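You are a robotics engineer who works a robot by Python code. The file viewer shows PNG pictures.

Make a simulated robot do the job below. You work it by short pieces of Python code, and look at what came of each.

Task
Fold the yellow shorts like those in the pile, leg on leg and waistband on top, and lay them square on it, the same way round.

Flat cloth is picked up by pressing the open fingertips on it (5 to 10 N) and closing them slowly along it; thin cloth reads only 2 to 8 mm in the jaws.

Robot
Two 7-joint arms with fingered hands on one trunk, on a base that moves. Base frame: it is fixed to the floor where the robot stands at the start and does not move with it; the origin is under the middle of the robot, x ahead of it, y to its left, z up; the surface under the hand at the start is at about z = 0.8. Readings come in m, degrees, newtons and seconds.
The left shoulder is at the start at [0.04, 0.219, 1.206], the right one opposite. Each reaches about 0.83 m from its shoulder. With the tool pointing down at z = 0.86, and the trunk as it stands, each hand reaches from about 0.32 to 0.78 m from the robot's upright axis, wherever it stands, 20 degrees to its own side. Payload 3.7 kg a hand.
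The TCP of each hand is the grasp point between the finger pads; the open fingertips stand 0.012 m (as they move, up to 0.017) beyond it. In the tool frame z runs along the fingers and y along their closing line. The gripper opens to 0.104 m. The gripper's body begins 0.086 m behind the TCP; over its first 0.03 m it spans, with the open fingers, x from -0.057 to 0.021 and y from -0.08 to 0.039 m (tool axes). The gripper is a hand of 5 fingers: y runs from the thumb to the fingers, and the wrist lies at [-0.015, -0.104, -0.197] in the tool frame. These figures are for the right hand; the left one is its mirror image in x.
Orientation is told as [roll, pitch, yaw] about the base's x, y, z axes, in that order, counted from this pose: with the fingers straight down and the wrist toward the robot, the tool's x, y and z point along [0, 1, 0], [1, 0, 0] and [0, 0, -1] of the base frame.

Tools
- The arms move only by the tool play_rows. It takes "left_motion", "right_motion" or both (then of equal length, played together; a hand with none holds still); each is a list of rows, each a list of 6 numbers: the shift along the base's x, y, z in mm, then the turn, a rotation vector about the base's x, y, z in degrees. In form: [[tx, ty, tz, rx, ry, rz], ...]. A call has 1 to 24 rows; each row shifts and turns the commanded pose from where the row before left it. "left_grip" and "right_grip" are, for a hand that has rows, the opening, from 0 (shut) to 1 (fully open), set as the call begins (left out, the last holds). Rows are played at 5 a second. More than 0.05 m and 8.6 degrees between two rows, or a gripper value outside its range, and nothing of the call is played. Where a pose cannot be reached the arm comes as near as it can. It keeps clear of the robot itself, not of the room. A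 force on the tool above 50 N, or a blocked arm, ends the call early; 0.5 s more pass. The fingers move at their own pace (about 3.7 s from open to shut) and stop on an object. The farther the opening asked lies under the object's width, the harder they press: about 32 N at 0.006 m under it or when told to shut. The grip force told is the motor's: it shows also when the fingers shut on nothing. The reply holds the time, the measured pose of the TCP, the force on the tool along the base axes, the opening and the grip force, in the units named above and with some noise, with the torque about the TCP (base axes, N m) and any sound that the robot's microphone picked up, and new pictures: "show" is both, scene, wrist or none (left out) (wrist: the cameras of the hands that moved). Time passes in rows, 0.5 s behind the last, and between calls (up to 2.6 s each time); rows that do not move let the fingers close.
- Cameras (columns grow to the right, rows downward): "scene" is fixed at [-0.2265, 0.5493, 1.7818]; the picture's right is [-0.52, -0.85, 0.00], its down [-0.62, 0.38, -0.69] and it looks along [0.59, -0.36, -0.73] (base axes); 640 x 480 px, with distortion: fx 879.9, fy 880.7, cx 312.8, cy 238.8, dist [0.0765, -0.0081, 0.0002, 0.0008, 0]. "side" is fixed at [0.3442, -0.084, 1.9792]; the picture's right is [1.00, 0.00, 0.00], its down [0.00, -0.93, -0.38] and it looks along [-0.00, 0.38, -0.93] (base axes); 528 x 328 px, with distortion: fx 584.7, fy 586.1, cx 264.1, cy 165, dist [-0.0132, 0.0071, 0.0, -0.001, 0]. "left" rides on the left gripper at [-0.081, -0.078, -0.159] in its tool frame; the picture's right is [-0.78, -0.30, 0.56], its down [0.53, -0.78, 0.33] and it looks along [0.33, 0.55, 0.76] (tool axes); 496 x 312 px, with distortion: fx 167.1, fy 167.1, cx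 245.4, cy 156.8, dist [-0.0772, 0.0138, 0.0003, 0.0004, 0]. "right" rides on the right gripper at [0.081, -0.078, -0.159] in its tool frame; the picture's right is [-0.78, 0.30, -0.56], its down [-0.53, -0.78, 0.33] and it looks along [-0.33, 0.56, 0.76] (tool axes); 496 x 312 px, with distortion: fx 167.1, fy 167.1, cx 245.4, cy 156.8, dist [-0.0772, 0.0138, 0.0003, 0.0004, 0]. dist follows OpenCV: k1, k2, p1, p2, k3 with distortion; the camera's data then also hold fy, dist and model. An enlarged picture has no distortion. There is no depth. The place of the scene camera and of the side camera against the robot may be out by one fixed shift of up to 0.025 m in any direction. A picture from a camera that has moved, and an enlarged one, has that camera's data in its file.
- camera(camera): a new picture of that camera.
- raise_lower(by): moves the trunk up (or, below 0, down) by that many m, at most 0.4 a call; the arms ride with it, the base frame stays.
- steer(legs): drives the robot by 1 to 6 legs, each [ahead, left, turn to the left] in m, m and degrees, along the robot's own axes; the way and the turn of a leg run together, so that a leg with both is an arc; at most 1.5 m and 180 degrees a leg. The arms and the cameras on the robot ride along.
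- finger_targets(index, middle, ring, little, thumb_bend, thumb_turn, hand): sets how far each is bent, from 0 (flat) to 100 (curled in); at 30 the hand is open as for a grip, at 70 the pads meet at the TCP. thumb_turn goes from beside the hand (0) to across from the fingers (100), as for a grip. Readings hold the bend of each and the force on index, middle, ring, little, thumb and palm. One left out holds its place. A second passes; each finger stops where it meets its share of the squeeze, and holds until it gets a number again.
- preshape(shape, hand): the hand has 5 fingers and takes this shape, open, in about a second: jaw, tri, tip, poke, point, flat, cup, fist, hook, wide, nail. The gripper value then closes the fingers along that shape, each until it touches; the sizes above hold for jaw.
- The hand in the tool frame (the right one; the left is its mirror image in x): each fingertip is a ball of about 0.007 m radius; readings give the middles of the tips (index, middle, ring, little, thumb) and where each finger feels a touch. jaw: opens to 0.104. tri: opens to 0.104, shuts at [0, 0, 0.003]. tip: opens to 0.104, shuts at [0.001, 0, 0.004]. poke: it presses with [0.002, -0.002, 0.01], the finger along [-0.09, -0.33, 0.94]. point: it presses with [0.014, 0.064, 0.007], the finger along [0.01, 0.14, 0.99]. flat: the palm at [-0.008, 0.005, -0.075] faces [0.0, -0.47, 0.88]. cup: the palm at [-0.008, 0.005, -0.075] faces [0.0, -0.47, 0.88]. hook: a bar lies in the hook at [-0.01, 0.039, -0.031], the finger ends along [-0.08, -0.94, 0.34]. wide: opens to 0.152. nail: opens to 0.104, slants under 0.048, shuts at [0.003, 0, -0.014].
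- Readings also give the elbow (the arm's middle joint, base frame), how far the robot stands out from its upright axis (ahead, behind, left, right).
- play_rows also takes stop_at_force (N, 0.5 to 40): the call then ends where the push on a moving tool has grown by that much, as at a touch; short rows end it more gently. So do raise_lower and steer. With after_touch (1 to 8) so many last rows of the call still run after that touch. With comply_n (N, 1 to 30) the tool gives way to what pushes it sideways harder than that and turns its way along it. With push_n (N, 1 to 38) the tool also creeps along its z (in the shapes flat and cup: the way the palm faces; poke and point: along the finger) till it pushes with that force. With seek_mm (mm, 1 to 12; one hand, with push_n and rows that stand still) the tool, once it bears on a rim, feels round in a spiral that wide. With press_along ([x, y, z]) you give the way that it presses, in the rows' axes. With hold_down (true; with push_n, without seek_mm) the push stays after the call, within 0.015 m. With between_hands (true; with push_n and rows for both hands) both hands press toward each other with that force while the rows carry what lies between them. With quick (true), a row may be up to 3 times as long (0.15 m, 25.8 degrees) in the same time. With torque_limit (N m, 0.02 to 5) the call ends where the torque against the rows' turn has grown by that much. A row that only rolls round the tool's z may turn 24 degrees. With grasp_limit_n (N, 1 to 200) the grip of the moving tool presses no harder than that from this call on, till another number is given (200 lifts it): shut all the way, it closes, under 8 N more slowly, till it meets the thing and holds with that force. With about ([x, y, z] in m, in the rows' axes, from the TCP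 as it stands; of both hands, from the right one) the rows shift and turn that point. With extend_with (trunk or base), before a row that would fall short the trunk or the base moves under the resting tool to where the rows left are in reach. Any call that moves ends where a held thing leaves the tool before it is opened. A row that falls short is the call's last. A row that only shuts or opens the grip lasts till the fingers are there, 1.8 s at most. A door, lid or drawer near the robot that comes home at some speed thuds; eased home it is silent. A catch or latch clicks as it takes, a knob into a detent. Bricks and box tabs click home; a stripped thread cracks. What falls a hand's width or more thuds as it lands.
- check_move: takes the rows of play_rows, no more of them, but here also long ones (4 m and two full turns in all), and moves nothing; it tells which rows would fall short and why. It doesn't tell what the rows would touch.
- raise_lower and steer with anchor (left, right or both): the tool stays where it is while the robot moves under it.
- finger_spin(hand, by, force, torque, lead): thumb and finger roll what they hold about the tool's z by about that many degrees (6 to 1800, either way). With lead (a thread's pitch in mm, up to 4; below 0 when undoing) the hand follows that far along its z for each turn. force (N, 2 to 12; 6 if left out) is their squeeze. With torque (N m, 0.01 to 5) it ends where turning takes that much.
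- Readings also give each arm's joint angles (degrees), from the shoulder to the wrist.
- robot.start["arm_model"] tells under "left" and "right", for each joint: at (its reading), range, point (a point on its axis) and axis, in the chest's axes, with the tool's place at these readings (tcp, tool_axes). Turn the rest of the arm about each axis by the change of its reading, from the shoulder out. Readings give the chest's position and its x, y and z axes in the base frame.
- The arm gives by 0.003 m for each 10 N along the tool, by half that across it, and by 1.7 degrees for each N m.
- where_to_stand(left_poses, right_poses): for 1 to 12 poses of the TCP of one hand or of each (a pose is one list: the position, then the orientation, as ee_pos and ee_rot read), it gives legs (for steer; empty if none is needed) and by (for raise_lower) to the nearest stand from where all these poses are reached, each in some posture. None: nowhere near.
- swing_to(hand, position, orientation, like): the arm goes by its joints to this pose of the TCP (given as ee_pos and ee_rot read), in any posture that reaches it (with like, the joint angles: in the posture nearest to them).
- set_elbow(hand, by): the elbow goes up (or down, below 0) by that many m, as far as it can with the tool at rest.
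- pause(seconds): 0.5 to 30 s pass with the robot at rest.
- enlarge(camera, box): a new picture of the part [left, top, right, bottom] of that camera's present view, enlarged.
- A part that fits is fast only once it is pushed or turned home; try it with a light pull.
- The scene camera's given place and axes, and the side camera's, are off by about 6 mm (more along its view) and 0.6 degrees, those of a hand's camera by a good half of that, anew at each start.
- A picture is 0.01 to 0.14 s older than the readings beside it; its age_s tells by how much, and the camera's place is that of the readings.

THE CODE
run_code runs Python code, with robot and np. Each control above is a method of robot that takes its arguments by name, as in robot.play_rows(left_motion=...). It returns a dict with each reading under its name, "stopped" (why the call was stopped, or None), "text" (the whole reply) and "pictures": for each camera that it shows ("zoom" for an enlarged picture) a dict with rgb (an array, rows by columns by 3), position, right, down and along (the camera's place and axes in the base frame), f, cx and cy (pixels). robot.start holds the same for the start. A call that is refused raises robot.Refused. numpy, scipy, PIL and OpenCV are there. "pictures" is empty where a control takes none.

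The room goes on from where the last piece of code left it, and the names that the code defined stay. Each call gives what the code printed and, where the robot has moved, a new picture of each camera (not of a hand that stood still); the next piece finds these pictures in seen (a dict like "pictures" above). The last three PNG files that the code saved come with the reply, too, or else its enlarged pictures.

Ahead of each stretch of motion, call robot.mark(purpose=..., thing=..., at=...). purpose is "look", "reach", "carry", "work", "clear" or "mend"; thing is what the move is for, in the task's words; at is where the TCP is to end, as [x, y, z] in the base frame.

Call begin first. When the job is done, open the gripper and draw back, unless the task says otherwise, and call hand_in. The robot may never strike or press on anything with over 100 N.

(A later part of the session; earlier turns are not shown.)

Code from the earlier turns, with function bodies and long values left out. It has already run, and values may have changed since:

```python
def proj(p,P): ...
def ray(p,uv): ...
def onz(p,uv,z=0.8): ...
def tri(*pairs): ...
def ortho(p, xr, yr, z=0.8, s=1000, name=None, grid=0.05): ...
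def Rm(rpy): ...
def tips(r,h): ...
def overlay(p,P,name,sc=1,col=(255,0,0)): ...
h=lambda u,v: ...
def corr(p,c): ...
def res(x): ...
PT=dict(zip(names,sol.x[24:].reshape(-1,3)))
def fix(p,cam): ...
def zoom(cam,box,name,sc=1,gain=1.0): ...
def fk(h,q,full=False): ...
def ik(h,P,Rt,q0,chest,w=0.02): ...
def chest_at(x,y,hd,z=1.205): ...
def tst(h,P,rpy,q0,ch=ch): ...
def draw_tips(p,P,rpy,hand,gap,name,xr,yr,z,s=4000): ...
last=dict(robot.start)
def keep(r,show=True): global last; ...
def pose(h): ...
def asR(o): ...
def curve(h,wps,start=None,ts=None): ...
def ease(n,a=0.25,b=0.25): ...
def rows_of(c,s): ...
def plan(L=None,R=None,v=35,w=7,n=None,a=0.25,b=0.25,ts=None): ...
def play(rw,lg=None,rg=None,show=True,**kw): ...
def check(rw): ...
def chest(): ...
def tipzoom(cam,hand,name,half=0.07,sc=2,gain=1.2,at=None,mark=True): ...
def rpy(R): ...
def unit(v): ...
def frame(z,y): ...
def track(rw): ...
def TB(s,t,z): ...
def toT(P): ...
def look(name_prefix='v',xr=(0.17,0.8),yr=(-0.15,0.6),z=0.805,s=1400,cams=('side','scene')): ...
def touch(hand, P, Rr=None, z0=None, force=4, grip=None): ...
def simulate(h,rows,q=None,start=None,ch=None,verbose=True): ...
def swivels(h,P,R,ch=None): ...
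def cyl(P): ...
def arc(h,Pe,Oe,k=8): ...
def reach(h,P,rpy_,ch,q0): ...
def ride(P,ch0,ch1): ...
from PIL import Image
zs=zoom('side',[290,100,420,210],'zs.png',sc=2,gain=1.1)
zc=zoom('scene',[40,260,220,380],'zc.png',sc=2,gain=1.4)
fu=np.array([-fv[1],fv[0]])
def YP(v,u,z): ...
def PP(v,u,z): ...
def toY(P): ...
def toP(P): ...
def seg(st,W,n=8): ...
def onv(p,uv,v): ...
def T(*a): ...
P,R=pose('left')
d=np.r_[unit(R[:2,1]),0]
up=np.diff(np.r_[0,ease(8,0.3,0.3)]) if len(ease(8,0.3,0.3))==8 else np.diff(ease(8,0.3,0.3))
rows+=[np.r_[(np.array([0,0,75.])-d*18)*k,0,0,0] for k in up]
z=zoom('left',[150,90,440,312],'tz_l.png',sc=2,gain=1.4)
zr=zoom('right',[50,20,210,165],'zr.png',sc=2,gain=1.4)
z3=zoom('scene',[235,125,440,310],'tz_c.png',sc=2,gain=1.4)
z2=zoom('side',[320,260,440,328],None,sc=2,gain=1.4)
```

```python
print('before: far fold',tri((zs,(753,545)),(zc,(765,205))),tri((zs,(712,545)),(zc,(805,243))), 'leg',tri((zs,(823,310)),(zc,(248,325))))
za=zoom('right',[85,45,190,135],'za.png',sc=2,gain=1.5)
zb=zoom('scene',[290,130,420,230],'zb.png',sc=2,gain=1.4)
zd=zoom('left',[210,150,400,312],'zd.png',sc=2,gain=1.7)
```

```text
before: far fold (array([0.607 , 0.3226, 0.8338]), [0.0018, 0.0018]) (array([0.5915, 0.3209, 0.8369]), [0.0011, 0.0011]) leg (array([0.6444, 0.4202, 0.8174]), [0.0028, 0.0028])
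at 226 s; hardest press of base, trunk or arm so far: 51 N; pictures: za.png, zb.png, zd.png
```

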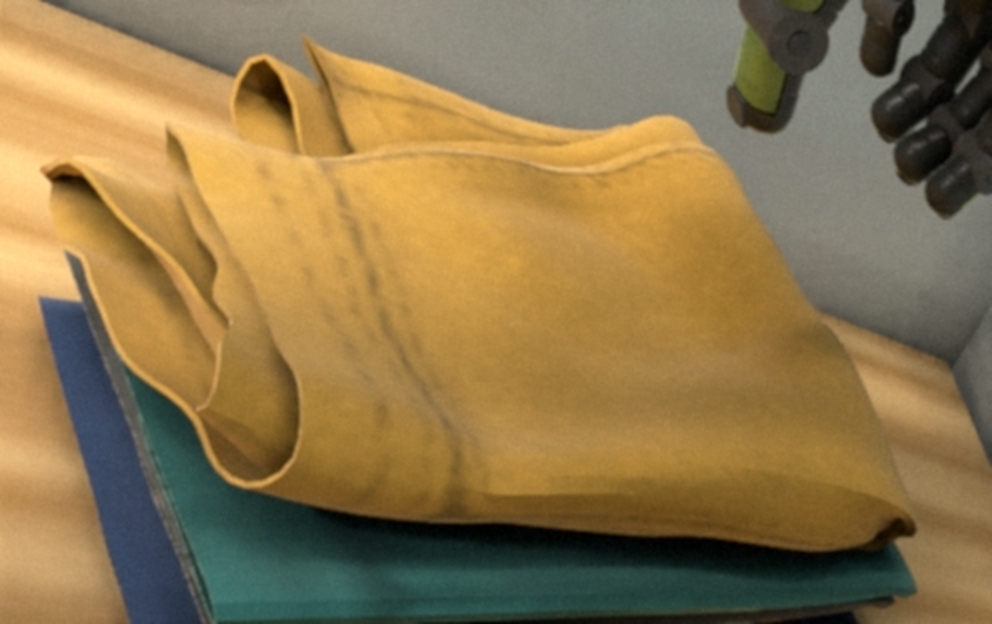

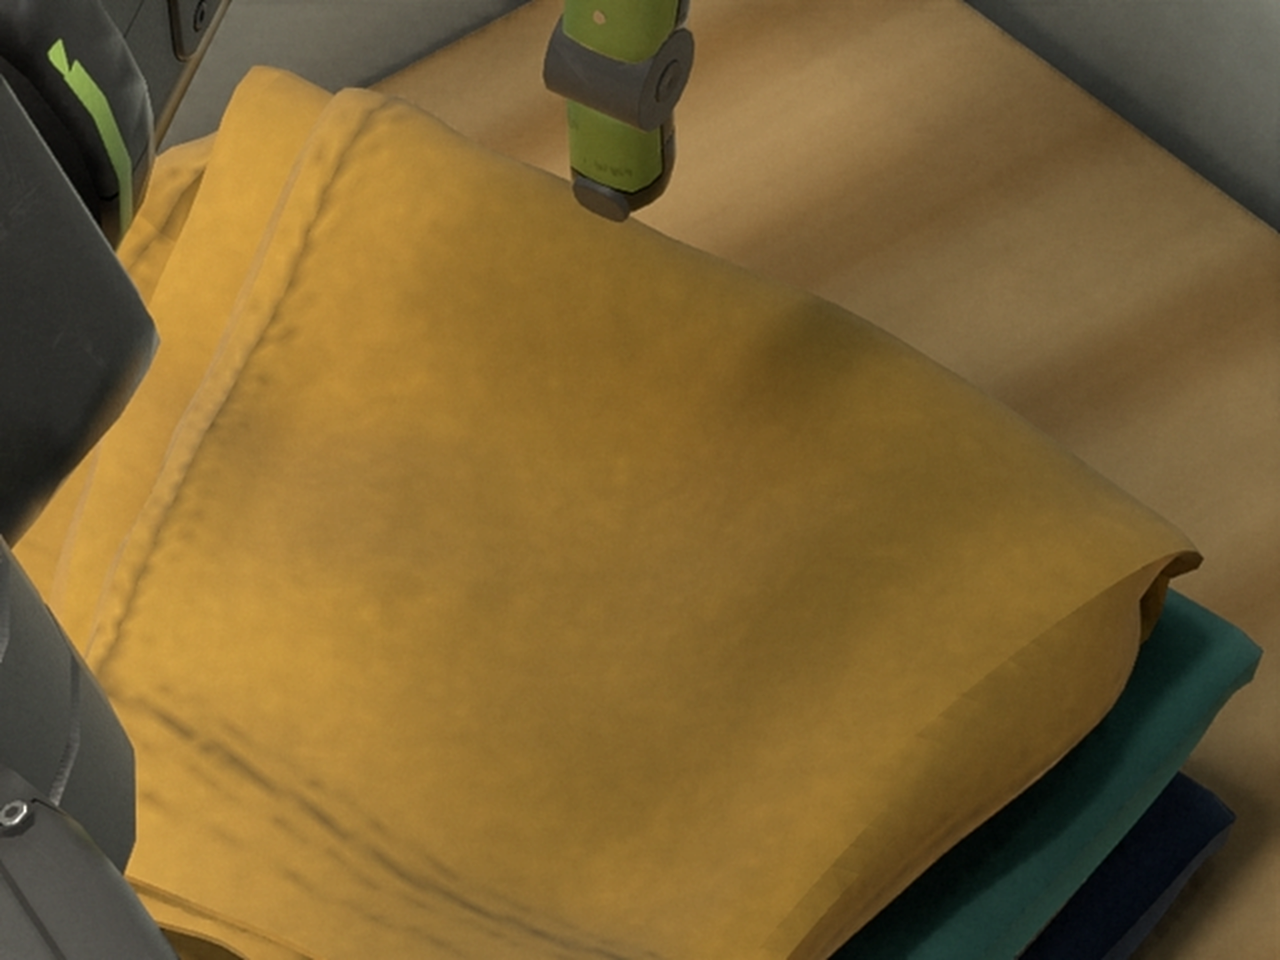

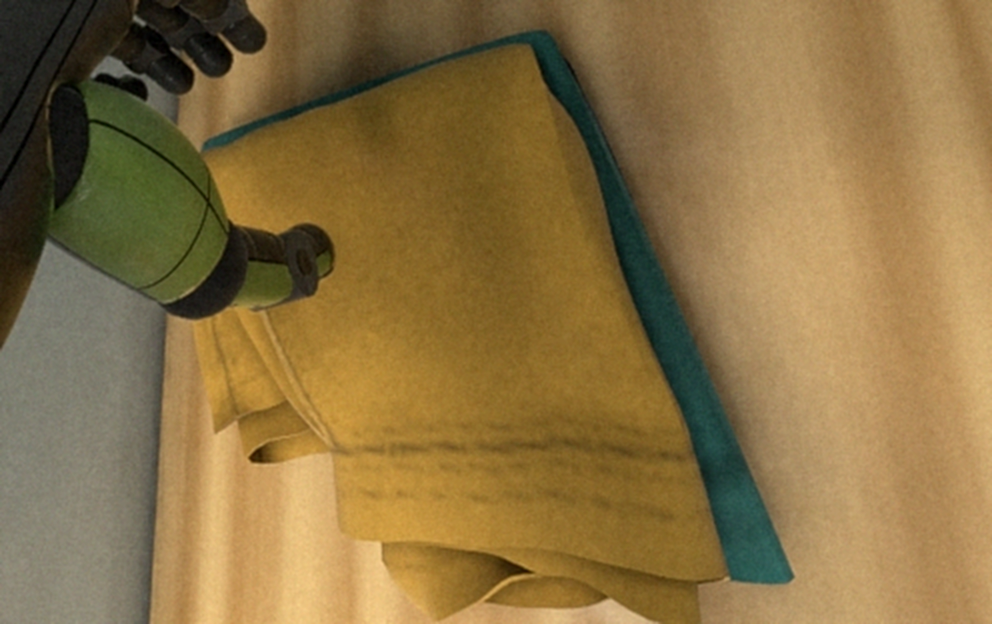

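```python
palm=np.array([0.008,0.005,-0.075]); nrm=np.array([0,-0.47,0.88])
def flatpose(v,u,h,yaw=-52,pit=-28):
    R=Rm([0,pit,yaw]); return (PP(v,u,h)-R@palm,[0,pit,yaw])
Pf,rf=flatpose(0.10,0.125,0.85); R=Rm(rf); print(Pf.round(3),(R@nrm).round(2))
for nm,p in dict(wrist=[0.015,-0.104,-0.197],cam=[-0.081,-0.078,-0.159],tipi=[-0.014,0.105,-0.02],tipl=[0.05,0.085,-0.03]).items(): print(nm,toP([Pf+R@np.array(p)]),toT(np.array([Pf+R@np.array(p)])).round(3))
rw=plan(L=[flatpose(0.10,0.105,0.95),flatpose(0.10,0.11,0.89),flatpose(0.10,0.128,0.85)],v=20,w=5)
check(rw); q,st,E=simulate('left',rw['left'])
qq,e,er,pts=ik('left',st[0],st[1],q,chest(),w=0.05); print(np.round(pts,3))
```

```text
[0.601 0.014 0.781] [-0.  0. -1.]
wrist [[0.0681 0.2753 0.9065]] [[ 0.253 -0.356  0.907]]
cam [[-0.0145  0.2116  0.8852]] [[ 0.191 -0.439  0.885]]
tipi [[0.1075 0.009  0.8484]] [[ 0.362 -0.603  0.848]]
tipl [[0.1638 0.0468 0.8478]] [[ 0.406 -0.551  0.848]]
22 rows: every row is in reach
left fingertips at the last pose, as now bent (base frame): [[0.617, -0.016, 0.796], [0.63, -0.005, 0.795], [0.642, 0.006, 0.799], [0.648, 0.021, 0.808], [0.579, 0.043, 0.761]]
left elbow t min -0.257 z min 1.007 wrist t min -0.502 end elbow [0.318 0.381 1.007] q [ 40.  37. -61.  69.  49.  -7.   6.] maxerr 0.0
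[[0.055 0.233 1.204]
 [0.084 0.295 1.204]
 [0.152 0.326 1.145]
 [0.318 0.381 1.007]
 [0.383 0.322 0.968]
 [0.498 0.171 0.907]
 [0.528 0.132 0.883]]
at 226 s; hardest press of base, trunk or arm so far: 51 N; pictures: scene, side
```

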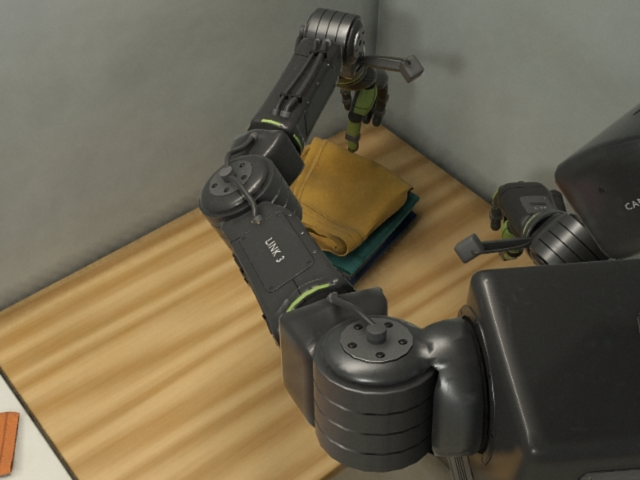

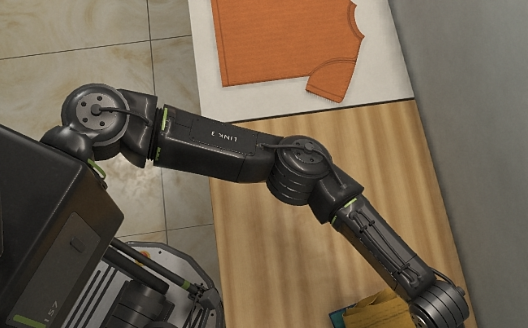

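```python
robot.mark(purpose='reach',thing='top of the yellow shorts, to smooth them flat',at=flatpose(0.10,0.108,0.91)[0].round(3).tolist())
r=keep(robot.preshape(shape='flat',hand='left'),False)
ft=np.array(r['left_fingertips']); print(ft, ((ft-palm)@nrm).round(4))
Pf,rf=flatpose(0.10,0.125,0.85); print(toP(Pf+ft@Rm(rf).T))
z=zoom('right',[50,0,260,165],'zr.png',sc=1,gain=1.4)
```

```text
[[-0.0106  0.0911 -0.0195]
 [ 0.0102  0.1005 -0.0126]
 [ 0.0321  0.094  -0.0209]
 [ 0.0536  0.0723 -0.0315]
 [-0.0473  0.0537 -0.0461]] [0.0084 0.01   0.0058 0.0066 0.0025]
[[0.1077 0.0215 0.8414]
 [0.1308 0.0156 0.8397]
 [0.1495 0.0305 0.844 ]
 [0.1643 0.0592 0.8432]
 [0.0607 0.0563 0.8473]]
at 227 s; hardest press of base, trunk or arm so far: 51 N; pictures: scene, left, side, zr.png
```

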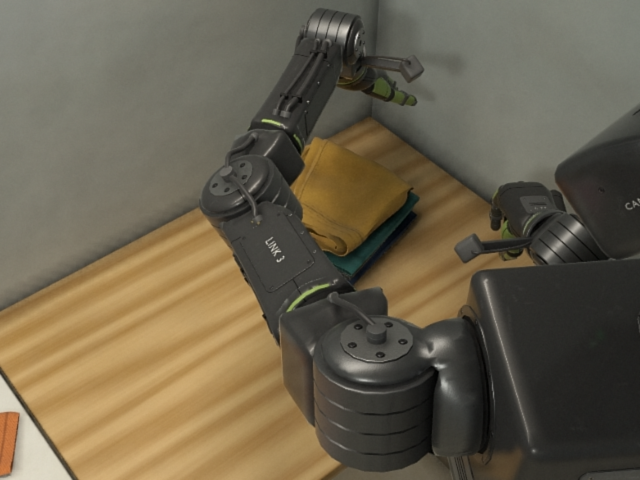

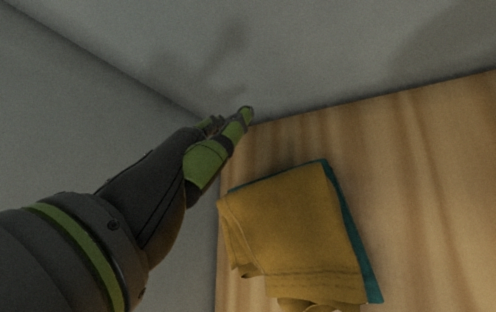

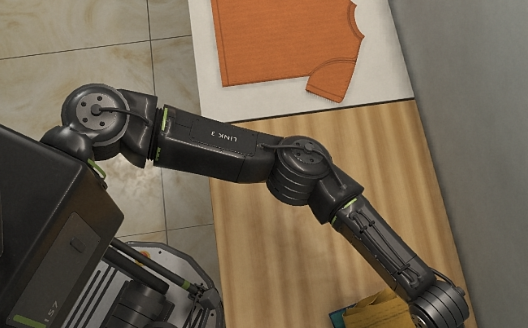

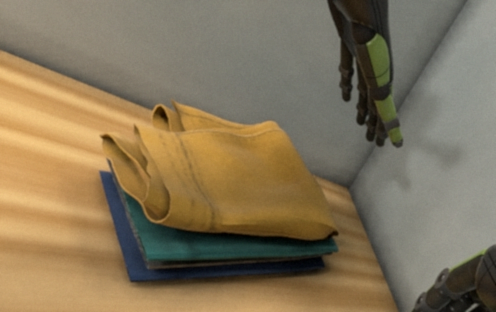

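```python
rw=plan(L=[flatpose(0.11,0.098,0.955,pit=-24),flatpose(0.11,0.105,0.905,pit=-32)],v=24,w=5,a=0.25,b=0.15)
check(rw)
r=play(rw,show=False); print(r['left_ee_pos'],r['left_ee_rot'],r['left_ft_force'],r['stopped'],r['left_joint angles'])
print(toP(tips(last,'left')))
zr=zoom('right',[30,0,210,165],'zr.png',sc=2,gain=1.4)
z=zoom('left',[130,40,440,312],'tz_l.png',sc=2,gain=1.4)
```

```text
12 rows: every row is in reach
left fingertips at the last pose, as now bent (base frame): [[0.653, -0.063, 0.903], [0.676, -0.059, 0.902], [0.688, -0.039, 0.907], [0.689, -0.006, 0.904], [0.597, -0.05, 0.906]]
[0.6206, -0.0032, 0.8389] [0.4, -31.9, -52.1] [-0.1, -0.1, 0.6] None [42.1, 36.4, -56.2, 72.9, 47.7, -11.4, 6.6]
[[ 0.1168  0.0012  0.911 ]
 [ 0.1417 -0.0046  0.912 ]
 [ 0.1593  0.0108  0.9116]
 [ 0.1752  0.0399  0.9055]
 [ 0.0774  0.0382  0.9089]]
at 230 s; hardest press of base, trunk or arm so far: 51 N; pictures: scene, left, side, zr.png, tz_l.png
```

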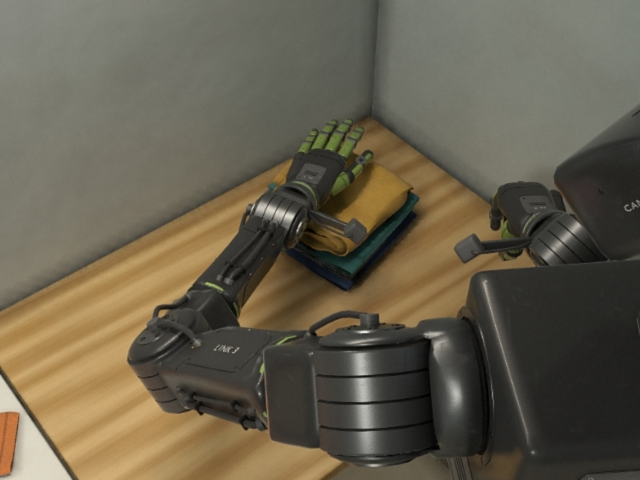

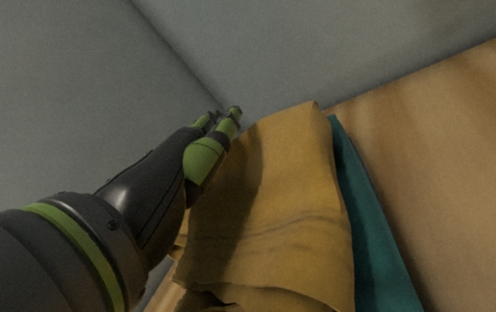

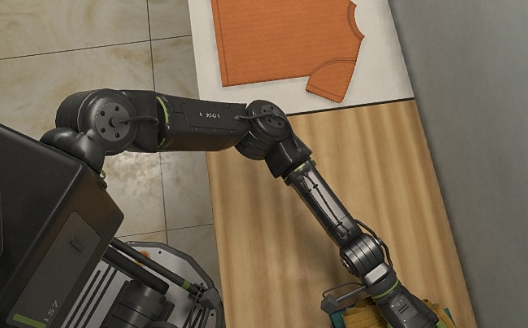

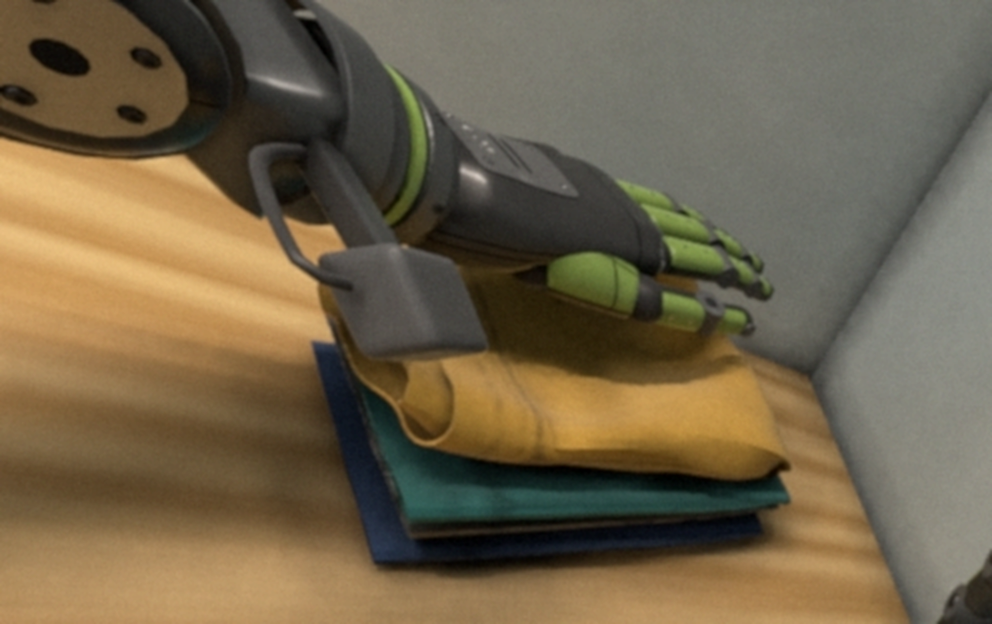

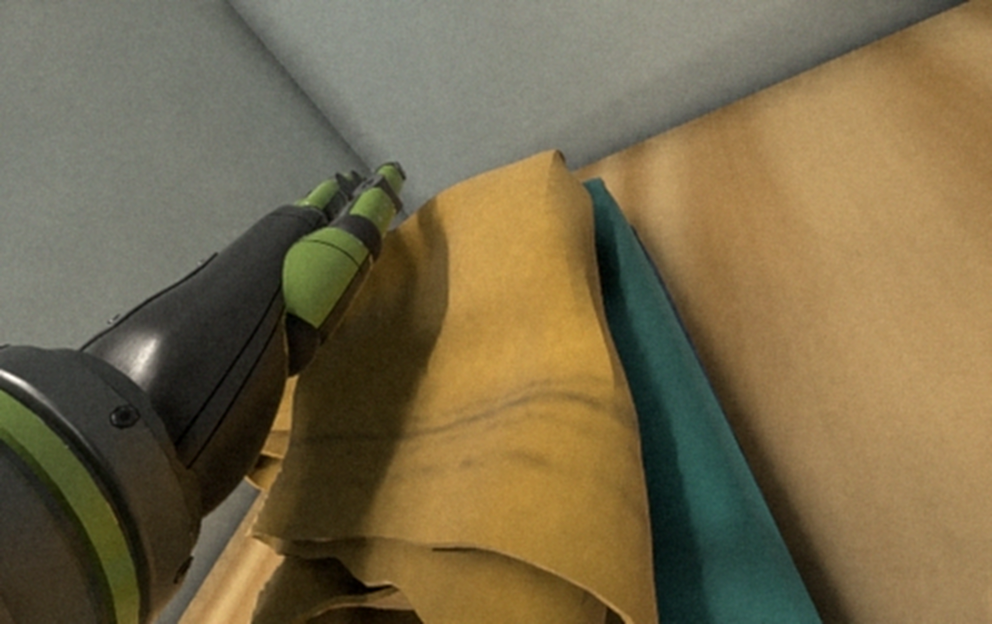

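```python
robot.mark(purpose='work',thing='smooth the yellow shorts flat',at=flatpose(0.11,0.128,0.85,pit=-32)[0].round(3).tolist())
steps=[(0.5,-5),(0.5,-5),(1,-5),(1.5,-4.5),(2,-4.5),(2,-4),(2.5,-3.5),(3,-3),(3,-2.5),(3,-2.5),(2.5,-2.5),(1.5,-3),(0.5,-3),(0,-3),(0,-3),(0,-3),(0,-3)]
rows=[np.r_[fu*a,b,0,0,0] for a,b in steps]; print(np.sum(steps,0))
r=play({'left':np.array(rows)},stop_at_force=9)
P,R=pose('left'); print('palm',toP([P+R@palm]),toP(tips(last,'left')),r['left_ft_torque'])
zr=zoom('right',[30,0,210,165],'zr.png',sc=2,gain=1.4)
z3=zoom('scene',[235,110,440,310],'tz_c.png',sc=2,gain=1.4)
```

```text
[ 23.5 -60. ]
left [0.6125 0.0172 0.7956] [0.5, -32.2, -52.2] F [-0.4, -1.9, 4.3] gap 0.0 gf 0.0 ff [0.1, 0.0, 0.0, 0.1, 0.1, 0.0] 
   q [40.8, 37.6, -62.2, 68.7, 50.8, -2.4, 5.5] elb [0.3211, 0.3838, 1.0109]
right [ 0.3376 -0.0855  0.9504] [-0.1, -19.8, -28.0] F [-1.4, -0.8, -0.5] gap 0.0259 gf 0.1 ff [0.1, 0.0, 0.0, 0.0, 0.0, 0.0] 
   q [22.1, 5.2, -50.6, 126.1, -25.4, -100.1, 44.3] elb [0.0111, -0.167, 0.9141]
t 233.3 stopped stopped in row 15 (left hand): the force on the tool changed by as much as was asked; the commanded pose now lies on the row's line, as far along as the tool got base [-0.0442, 0.1156, -24.9] chest [-0.0438, 0.1157, 1.2023]
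["left joints allow a turn about the tool's z of: [0.0, 0.0]", 'hardest press of base, trunk or arm so far: 51 N', 'stops so far: 1', "stopped in row 15 (left hand): the force on the tool changed by as much as was asked; the commanded pose now lies on the row's line, as far along as the tool got"]
palm [[0.1104 0.1282 0.8618]] [[0.1173 0.0235 0.868 ]
 [0.1421 0.0176 0.8691]
 [0.1615 0.0315 0.8678]
 [0.1756 0.0618 0.8646]
 [0.0778 0.0606 0.8655]] [0.13, -0.02, 0.04]
at 233 s; hardest press of base, trunk or arm so far: 51 N; pictures: scene, left, side, zr.png, tz_c.png
```

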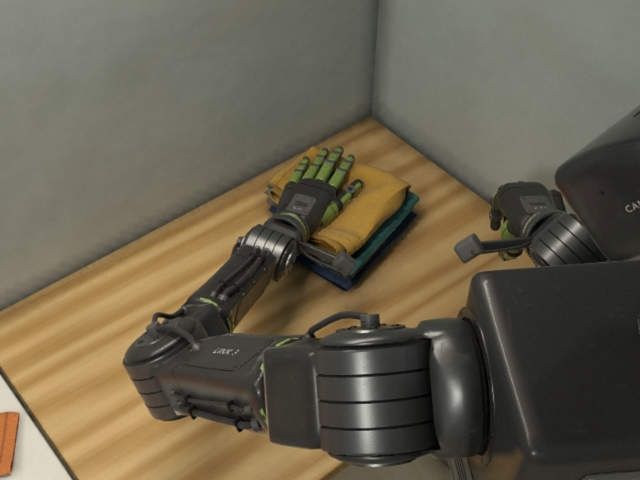

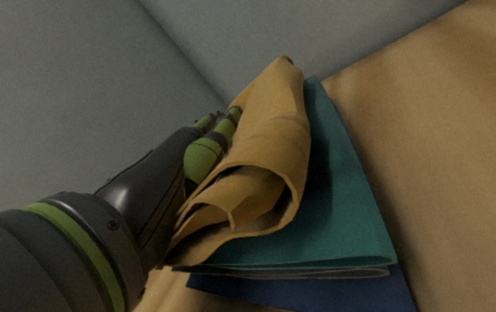

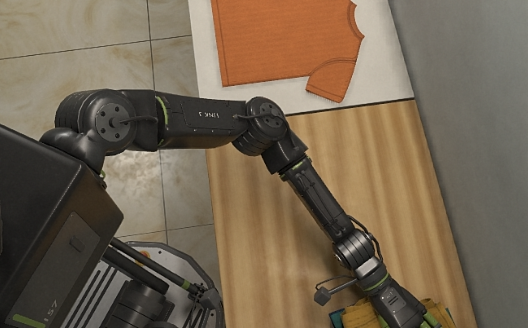

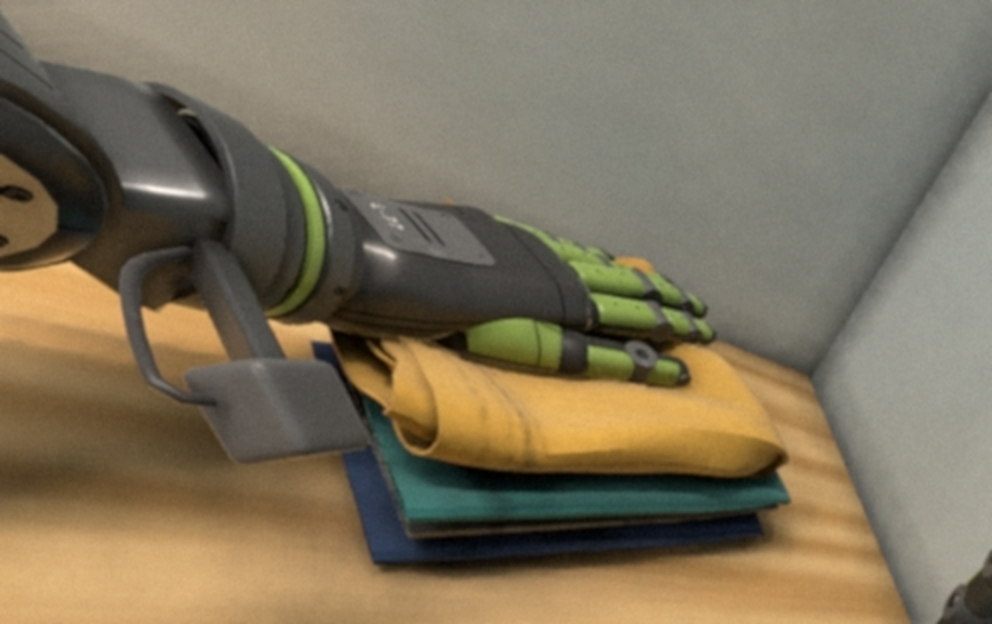

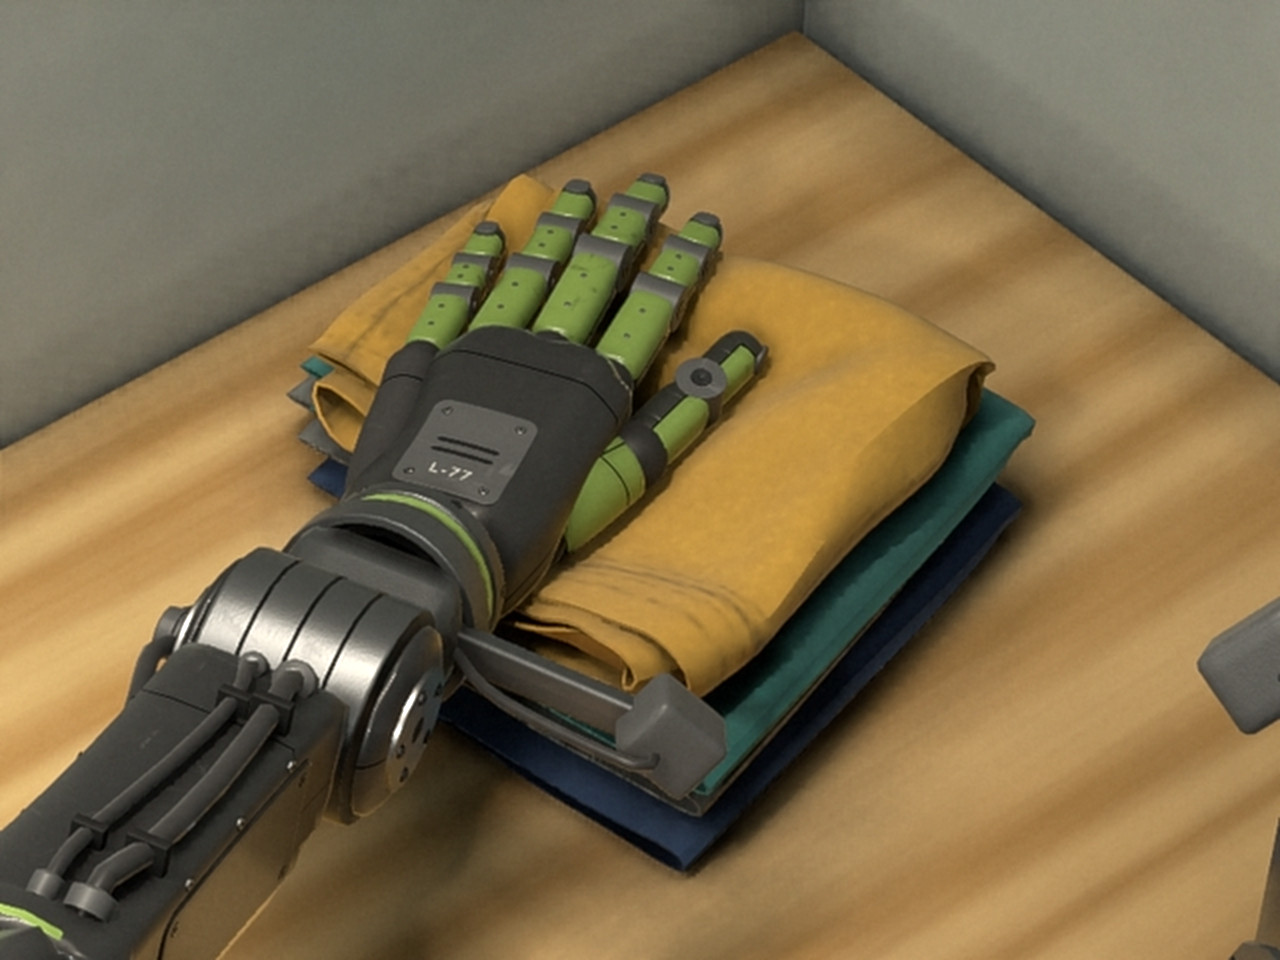

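```python
def flatB(P,yaw,pit):
    R=Rm([0,pit,yaw]); return (np.array(P)-R@palm,[0,pit,yaw])
W=[flatpose(0.11,0.129,0.915,pit=-31),flatB((0.555,0.13,0.985),-48,-22),flatB((0.47,0.31,1.02),-42,-12)]
rw=plan(L=W,v=28,w=5,a=0.35,b=0.3)
check(rw); q,st,E=simulate('left',rw['left'])
rw['right']=np.zeros_like(rw['left'])
robot.mark(purpose='clear',thing='yellow shorts on the pile',at=W[-1][0].round(3).tolist())
r=play(rw,lg=1.0,rg=1.0)
zr=zoom('right',[50,20,210,165],'zr.png',sc=2,gain=1.4)
z3=zoom('scene',[245,125,435,300],'tz_c.png',sc=2,gain=1.4)
z2=zoom('side',[315,255,465,328],'tz_s.png',sc=2,gain=1.4)
```

```text
22 rows: every row is in reach
left fingertips at the last pose, as now bent (base frame): [[0.529, 0.229, 0.987], [0.553, 0.239, 0.984], [0.56, 0.261, 0.985], [0.556, 0.294, 0.991], [0.477, 0.237, 1.001]]
left elbow t min -0.117 z min 1.015 wrist t min -0.347 end elbow [0.2   0.584 1.268] q [ 24. 105. -53. 123.  55. -12.  35.] maxerr 0.0
left [0.4712 0.297  0.943 ] [-0.1, -11.8, -42.1] F [0.0, 0.0, 0.7] gap 0.0 gf 0.1 ff [0.0, 0.0, 0.0, 0.1, 0.0, 0.1] 
   q [20.8, 105.2, -50.4, 124.3, 50.4, -11.9, 40.9] elb [0.2029, 0.5841, 1.271]
right [ 0.3376 -0.086   0.9506] [-0.1, -19.8, -28.0] F [-1.2, -1.3, -0.3] gap 0.1026 gf 0.1 ff [0.1, 0.1, 0.0, 0.0, 0.0, 0.0] 
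   q [22.1, 5.4, -50.3, 126.2, -25.0, -99.9, 44.3] elb [0.011, -0.1688, 0.9139]
t 238.9 stopped None base [-0.0442, 0.1156, -24.9] chest [-0.0437, 0.1173, 1.2025]
["left joints allow a turn about the tool's z of: [0.0, -140.0]", "right joints allow a turn about the tool's z of: [30.0, -280.0]", 'hardest press of base, trunk or arm so far: 51 N', 'stops so far: 1']
at 239 s; hardest press of base, trunk or arm so far: 51 N; pictures: scene, right, left, side, zr.png, tz_c.png, tz_s.png
```

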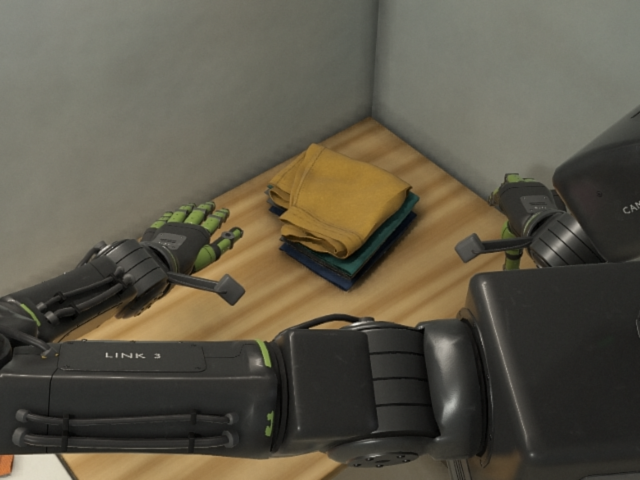

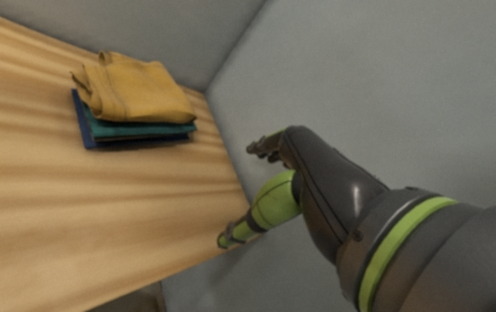

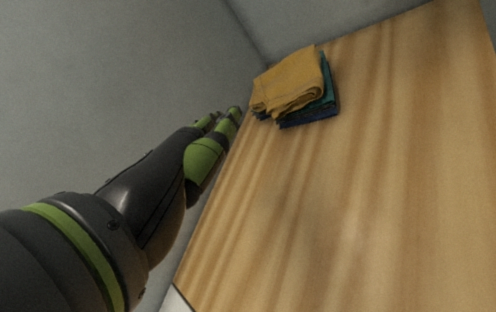

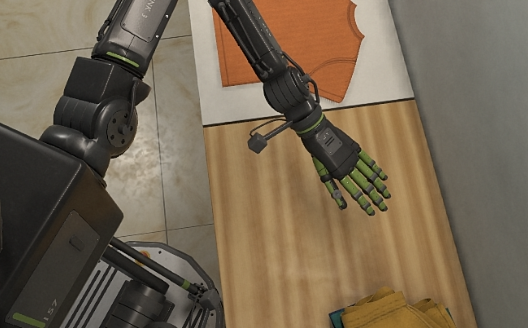

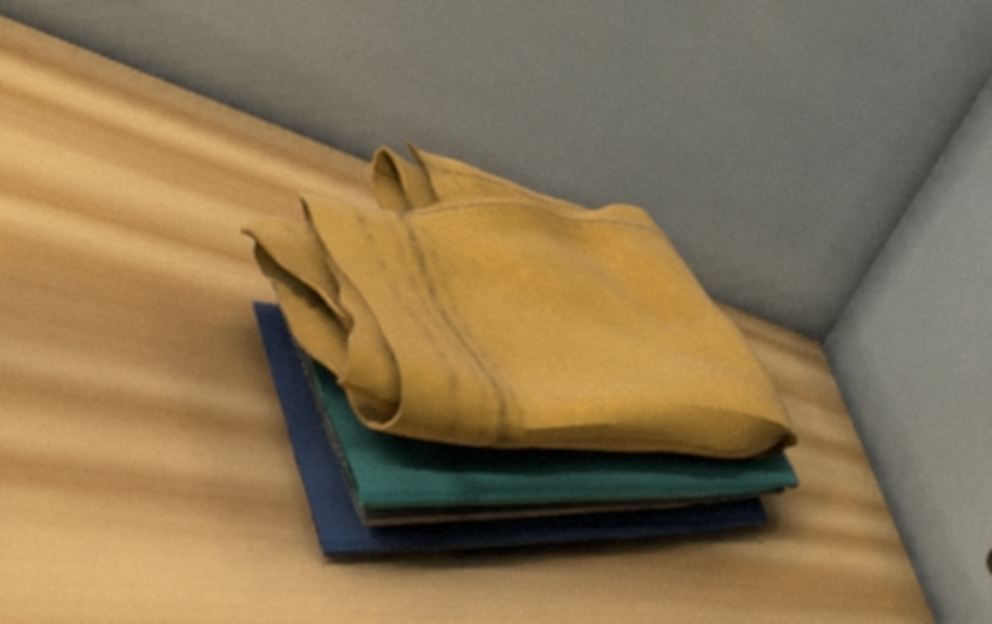

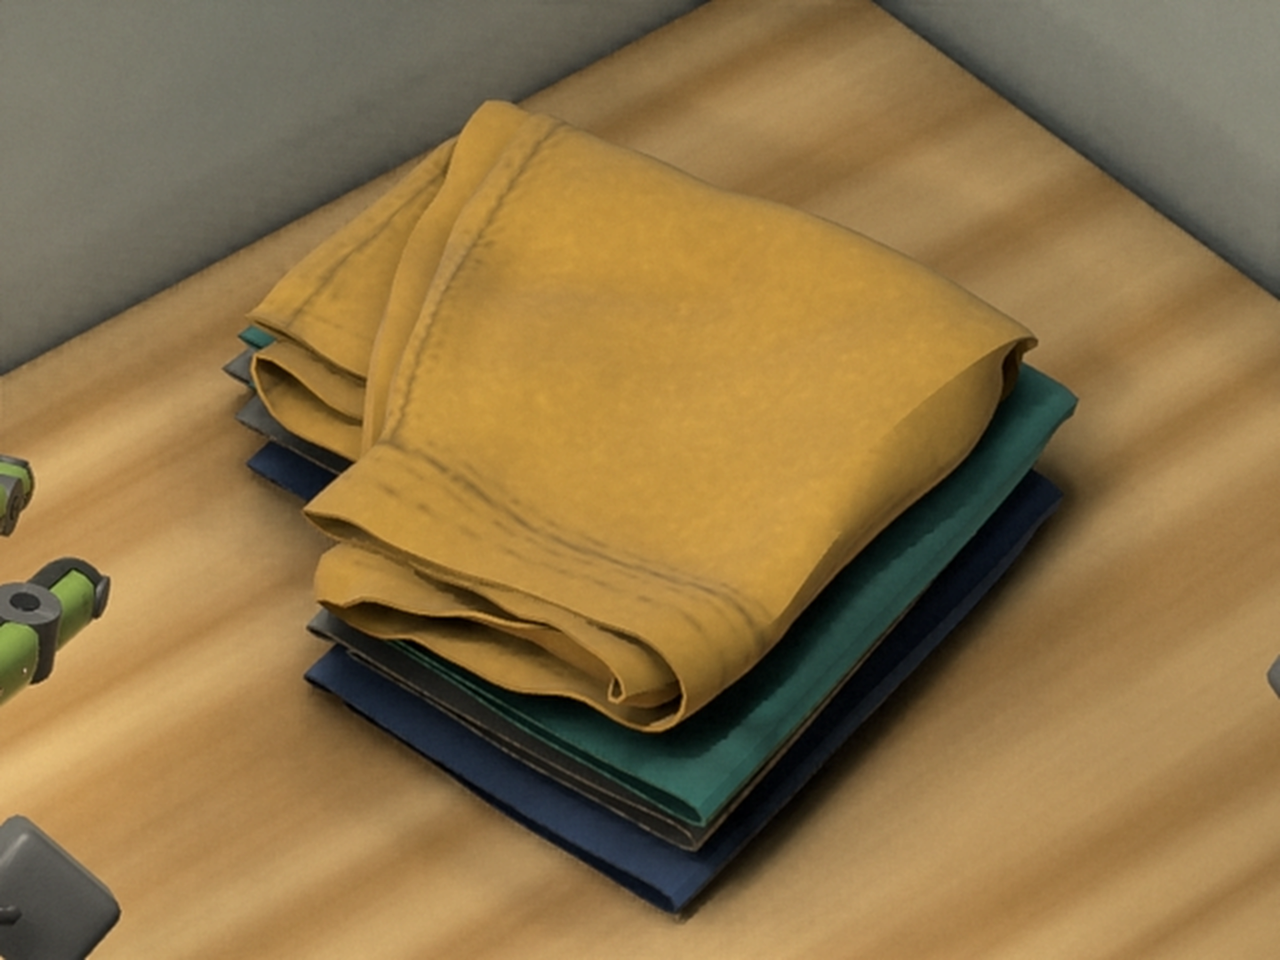

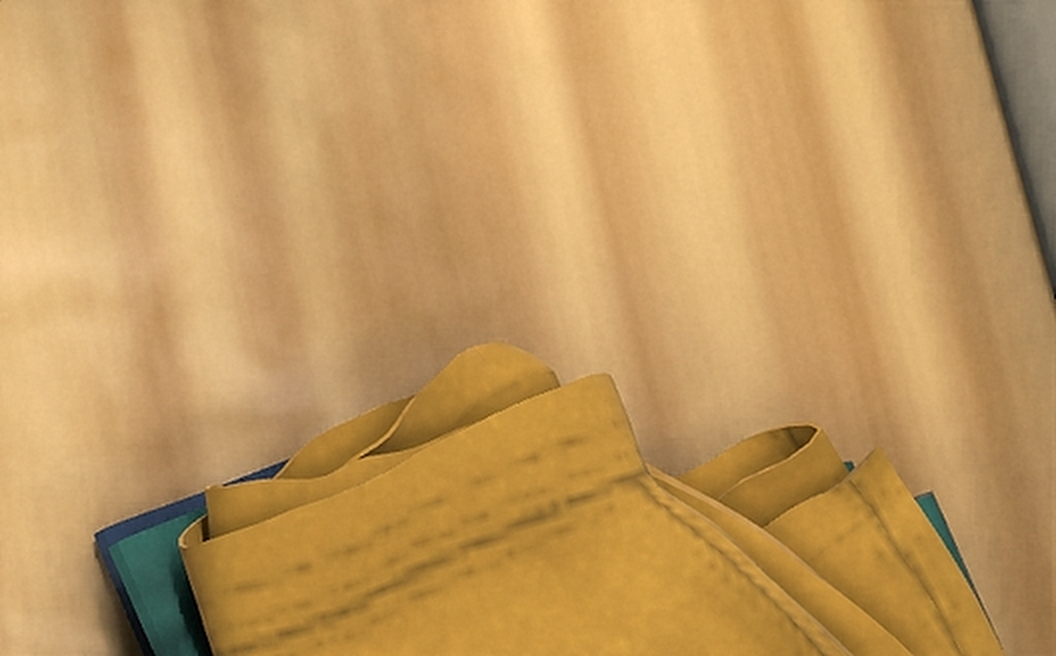

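```python
M={'fold near':T((zr,(796,443)),(z3,(1038,342))),
'fold far':T((zr,(635,208)),(z3,(497,100))),
'waist near':T((zr,(397,405)),(z3,(684,705)),(z2,(182,548))),
'waist far top':T((zr,(301,195)),(z3,(303,512)),(z2,(610,375))),
'waist far low':T((zr,(241,230)),(z3,(325,602)),(z2,(495,342))),
'hem top':T((zr,(408,143)),(z3,(247,317)),(z2,(880,447))),
'hem bot':T((zr,(382,148)),(z3,(254,356)),(z2,(815,427))),
'teal fold near':T((zr,(797,486)),(z3,(1077,400))),'teal waist near':T((zr,(364,506)),(z3,(703,820)),(z2,(110,545)))}
for k,v in M.items(): print(k,v)
Y=np.array([M[k][0][:2] for k in('fold near','fold far','waist near','waist far top','hem top','hem bot')])
X=toP([PT[k] for k in('pf_near','pf_far','pw_near','pw_far','pl2','pl1')])[:,:2]
H=(X-X.mean(0)).T@(Y-Y.mean(0)); print('offset',(Y.mean(0)-X.mean(0)).round(4),'angle',np.degrees(np.arctan2(H[0,1]-H[1,0],H[0,0]+H[1,1])).round(1),'corner errors',np.linalg.norm(Y-X,axis=1).round(3))
zd=zoom('left',[240,35,355,135],'zd.png',sc=2,gain=1.7)
```

```text
fold near ([0.0077, 0.0106, 0.8645], [0.0016, 0.0016])
fold far ([0.1876, 0.0238, 0.8719], [0.0006, 0.0006])
waist near ([0.0103, 0.184, 0.8684], [0.0048, 0.0037, 0.0015])
waist far top ([0.1398, 0.1786, 0.8566], [0.0046, 0.002, 0.0029])
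waist far low ([0.1168, 0.1991, 0.8515], [0.0047, 0.002, 0.0032])
hem top ([0.1953, 0.1315, 0.863], [0.005, 0.0017, 0.0036])
hem bot ([0.1826, 0.1437, 0.8636], [0.0045, 0.0024, 0.003])
teal fold near ([-0.0008, -0.001, 0.8375], [0.0015, 0.0015])
teal waist near ([-0.0029, 0.1932, 0.8362], [0.0044, 0.0018, 0.003])
offset [0.0007 0.0052] angle 2.0 corner errors [0.013 0.023 0.017 0.018 0.021 0.016]
at 239 s; hardest press of base, trunk or arm so far: 51 N; pictures: zd.png
```

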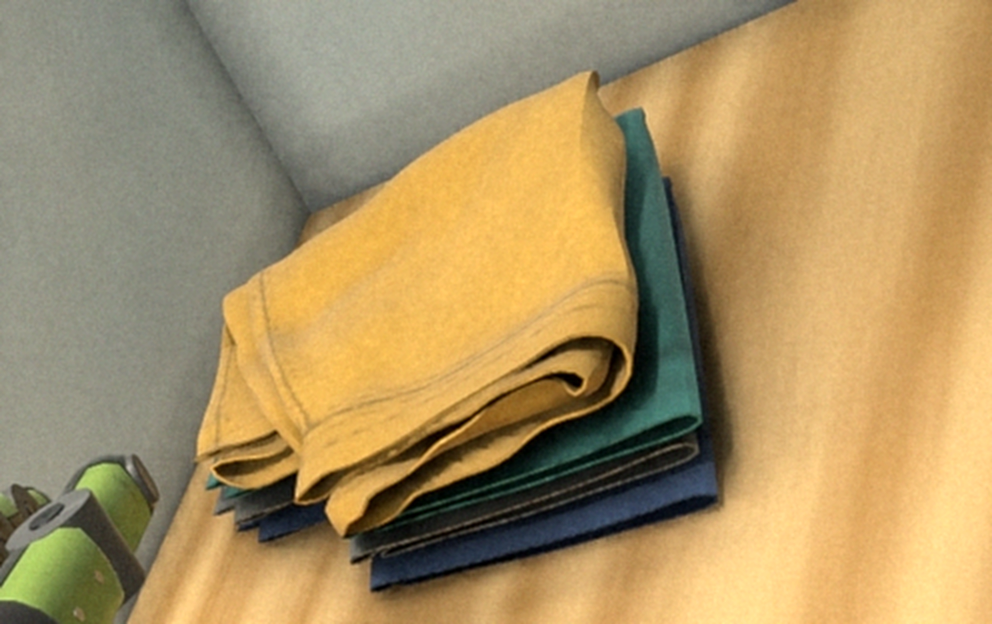

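Request:
hand_in()

```text
Handed in.
```

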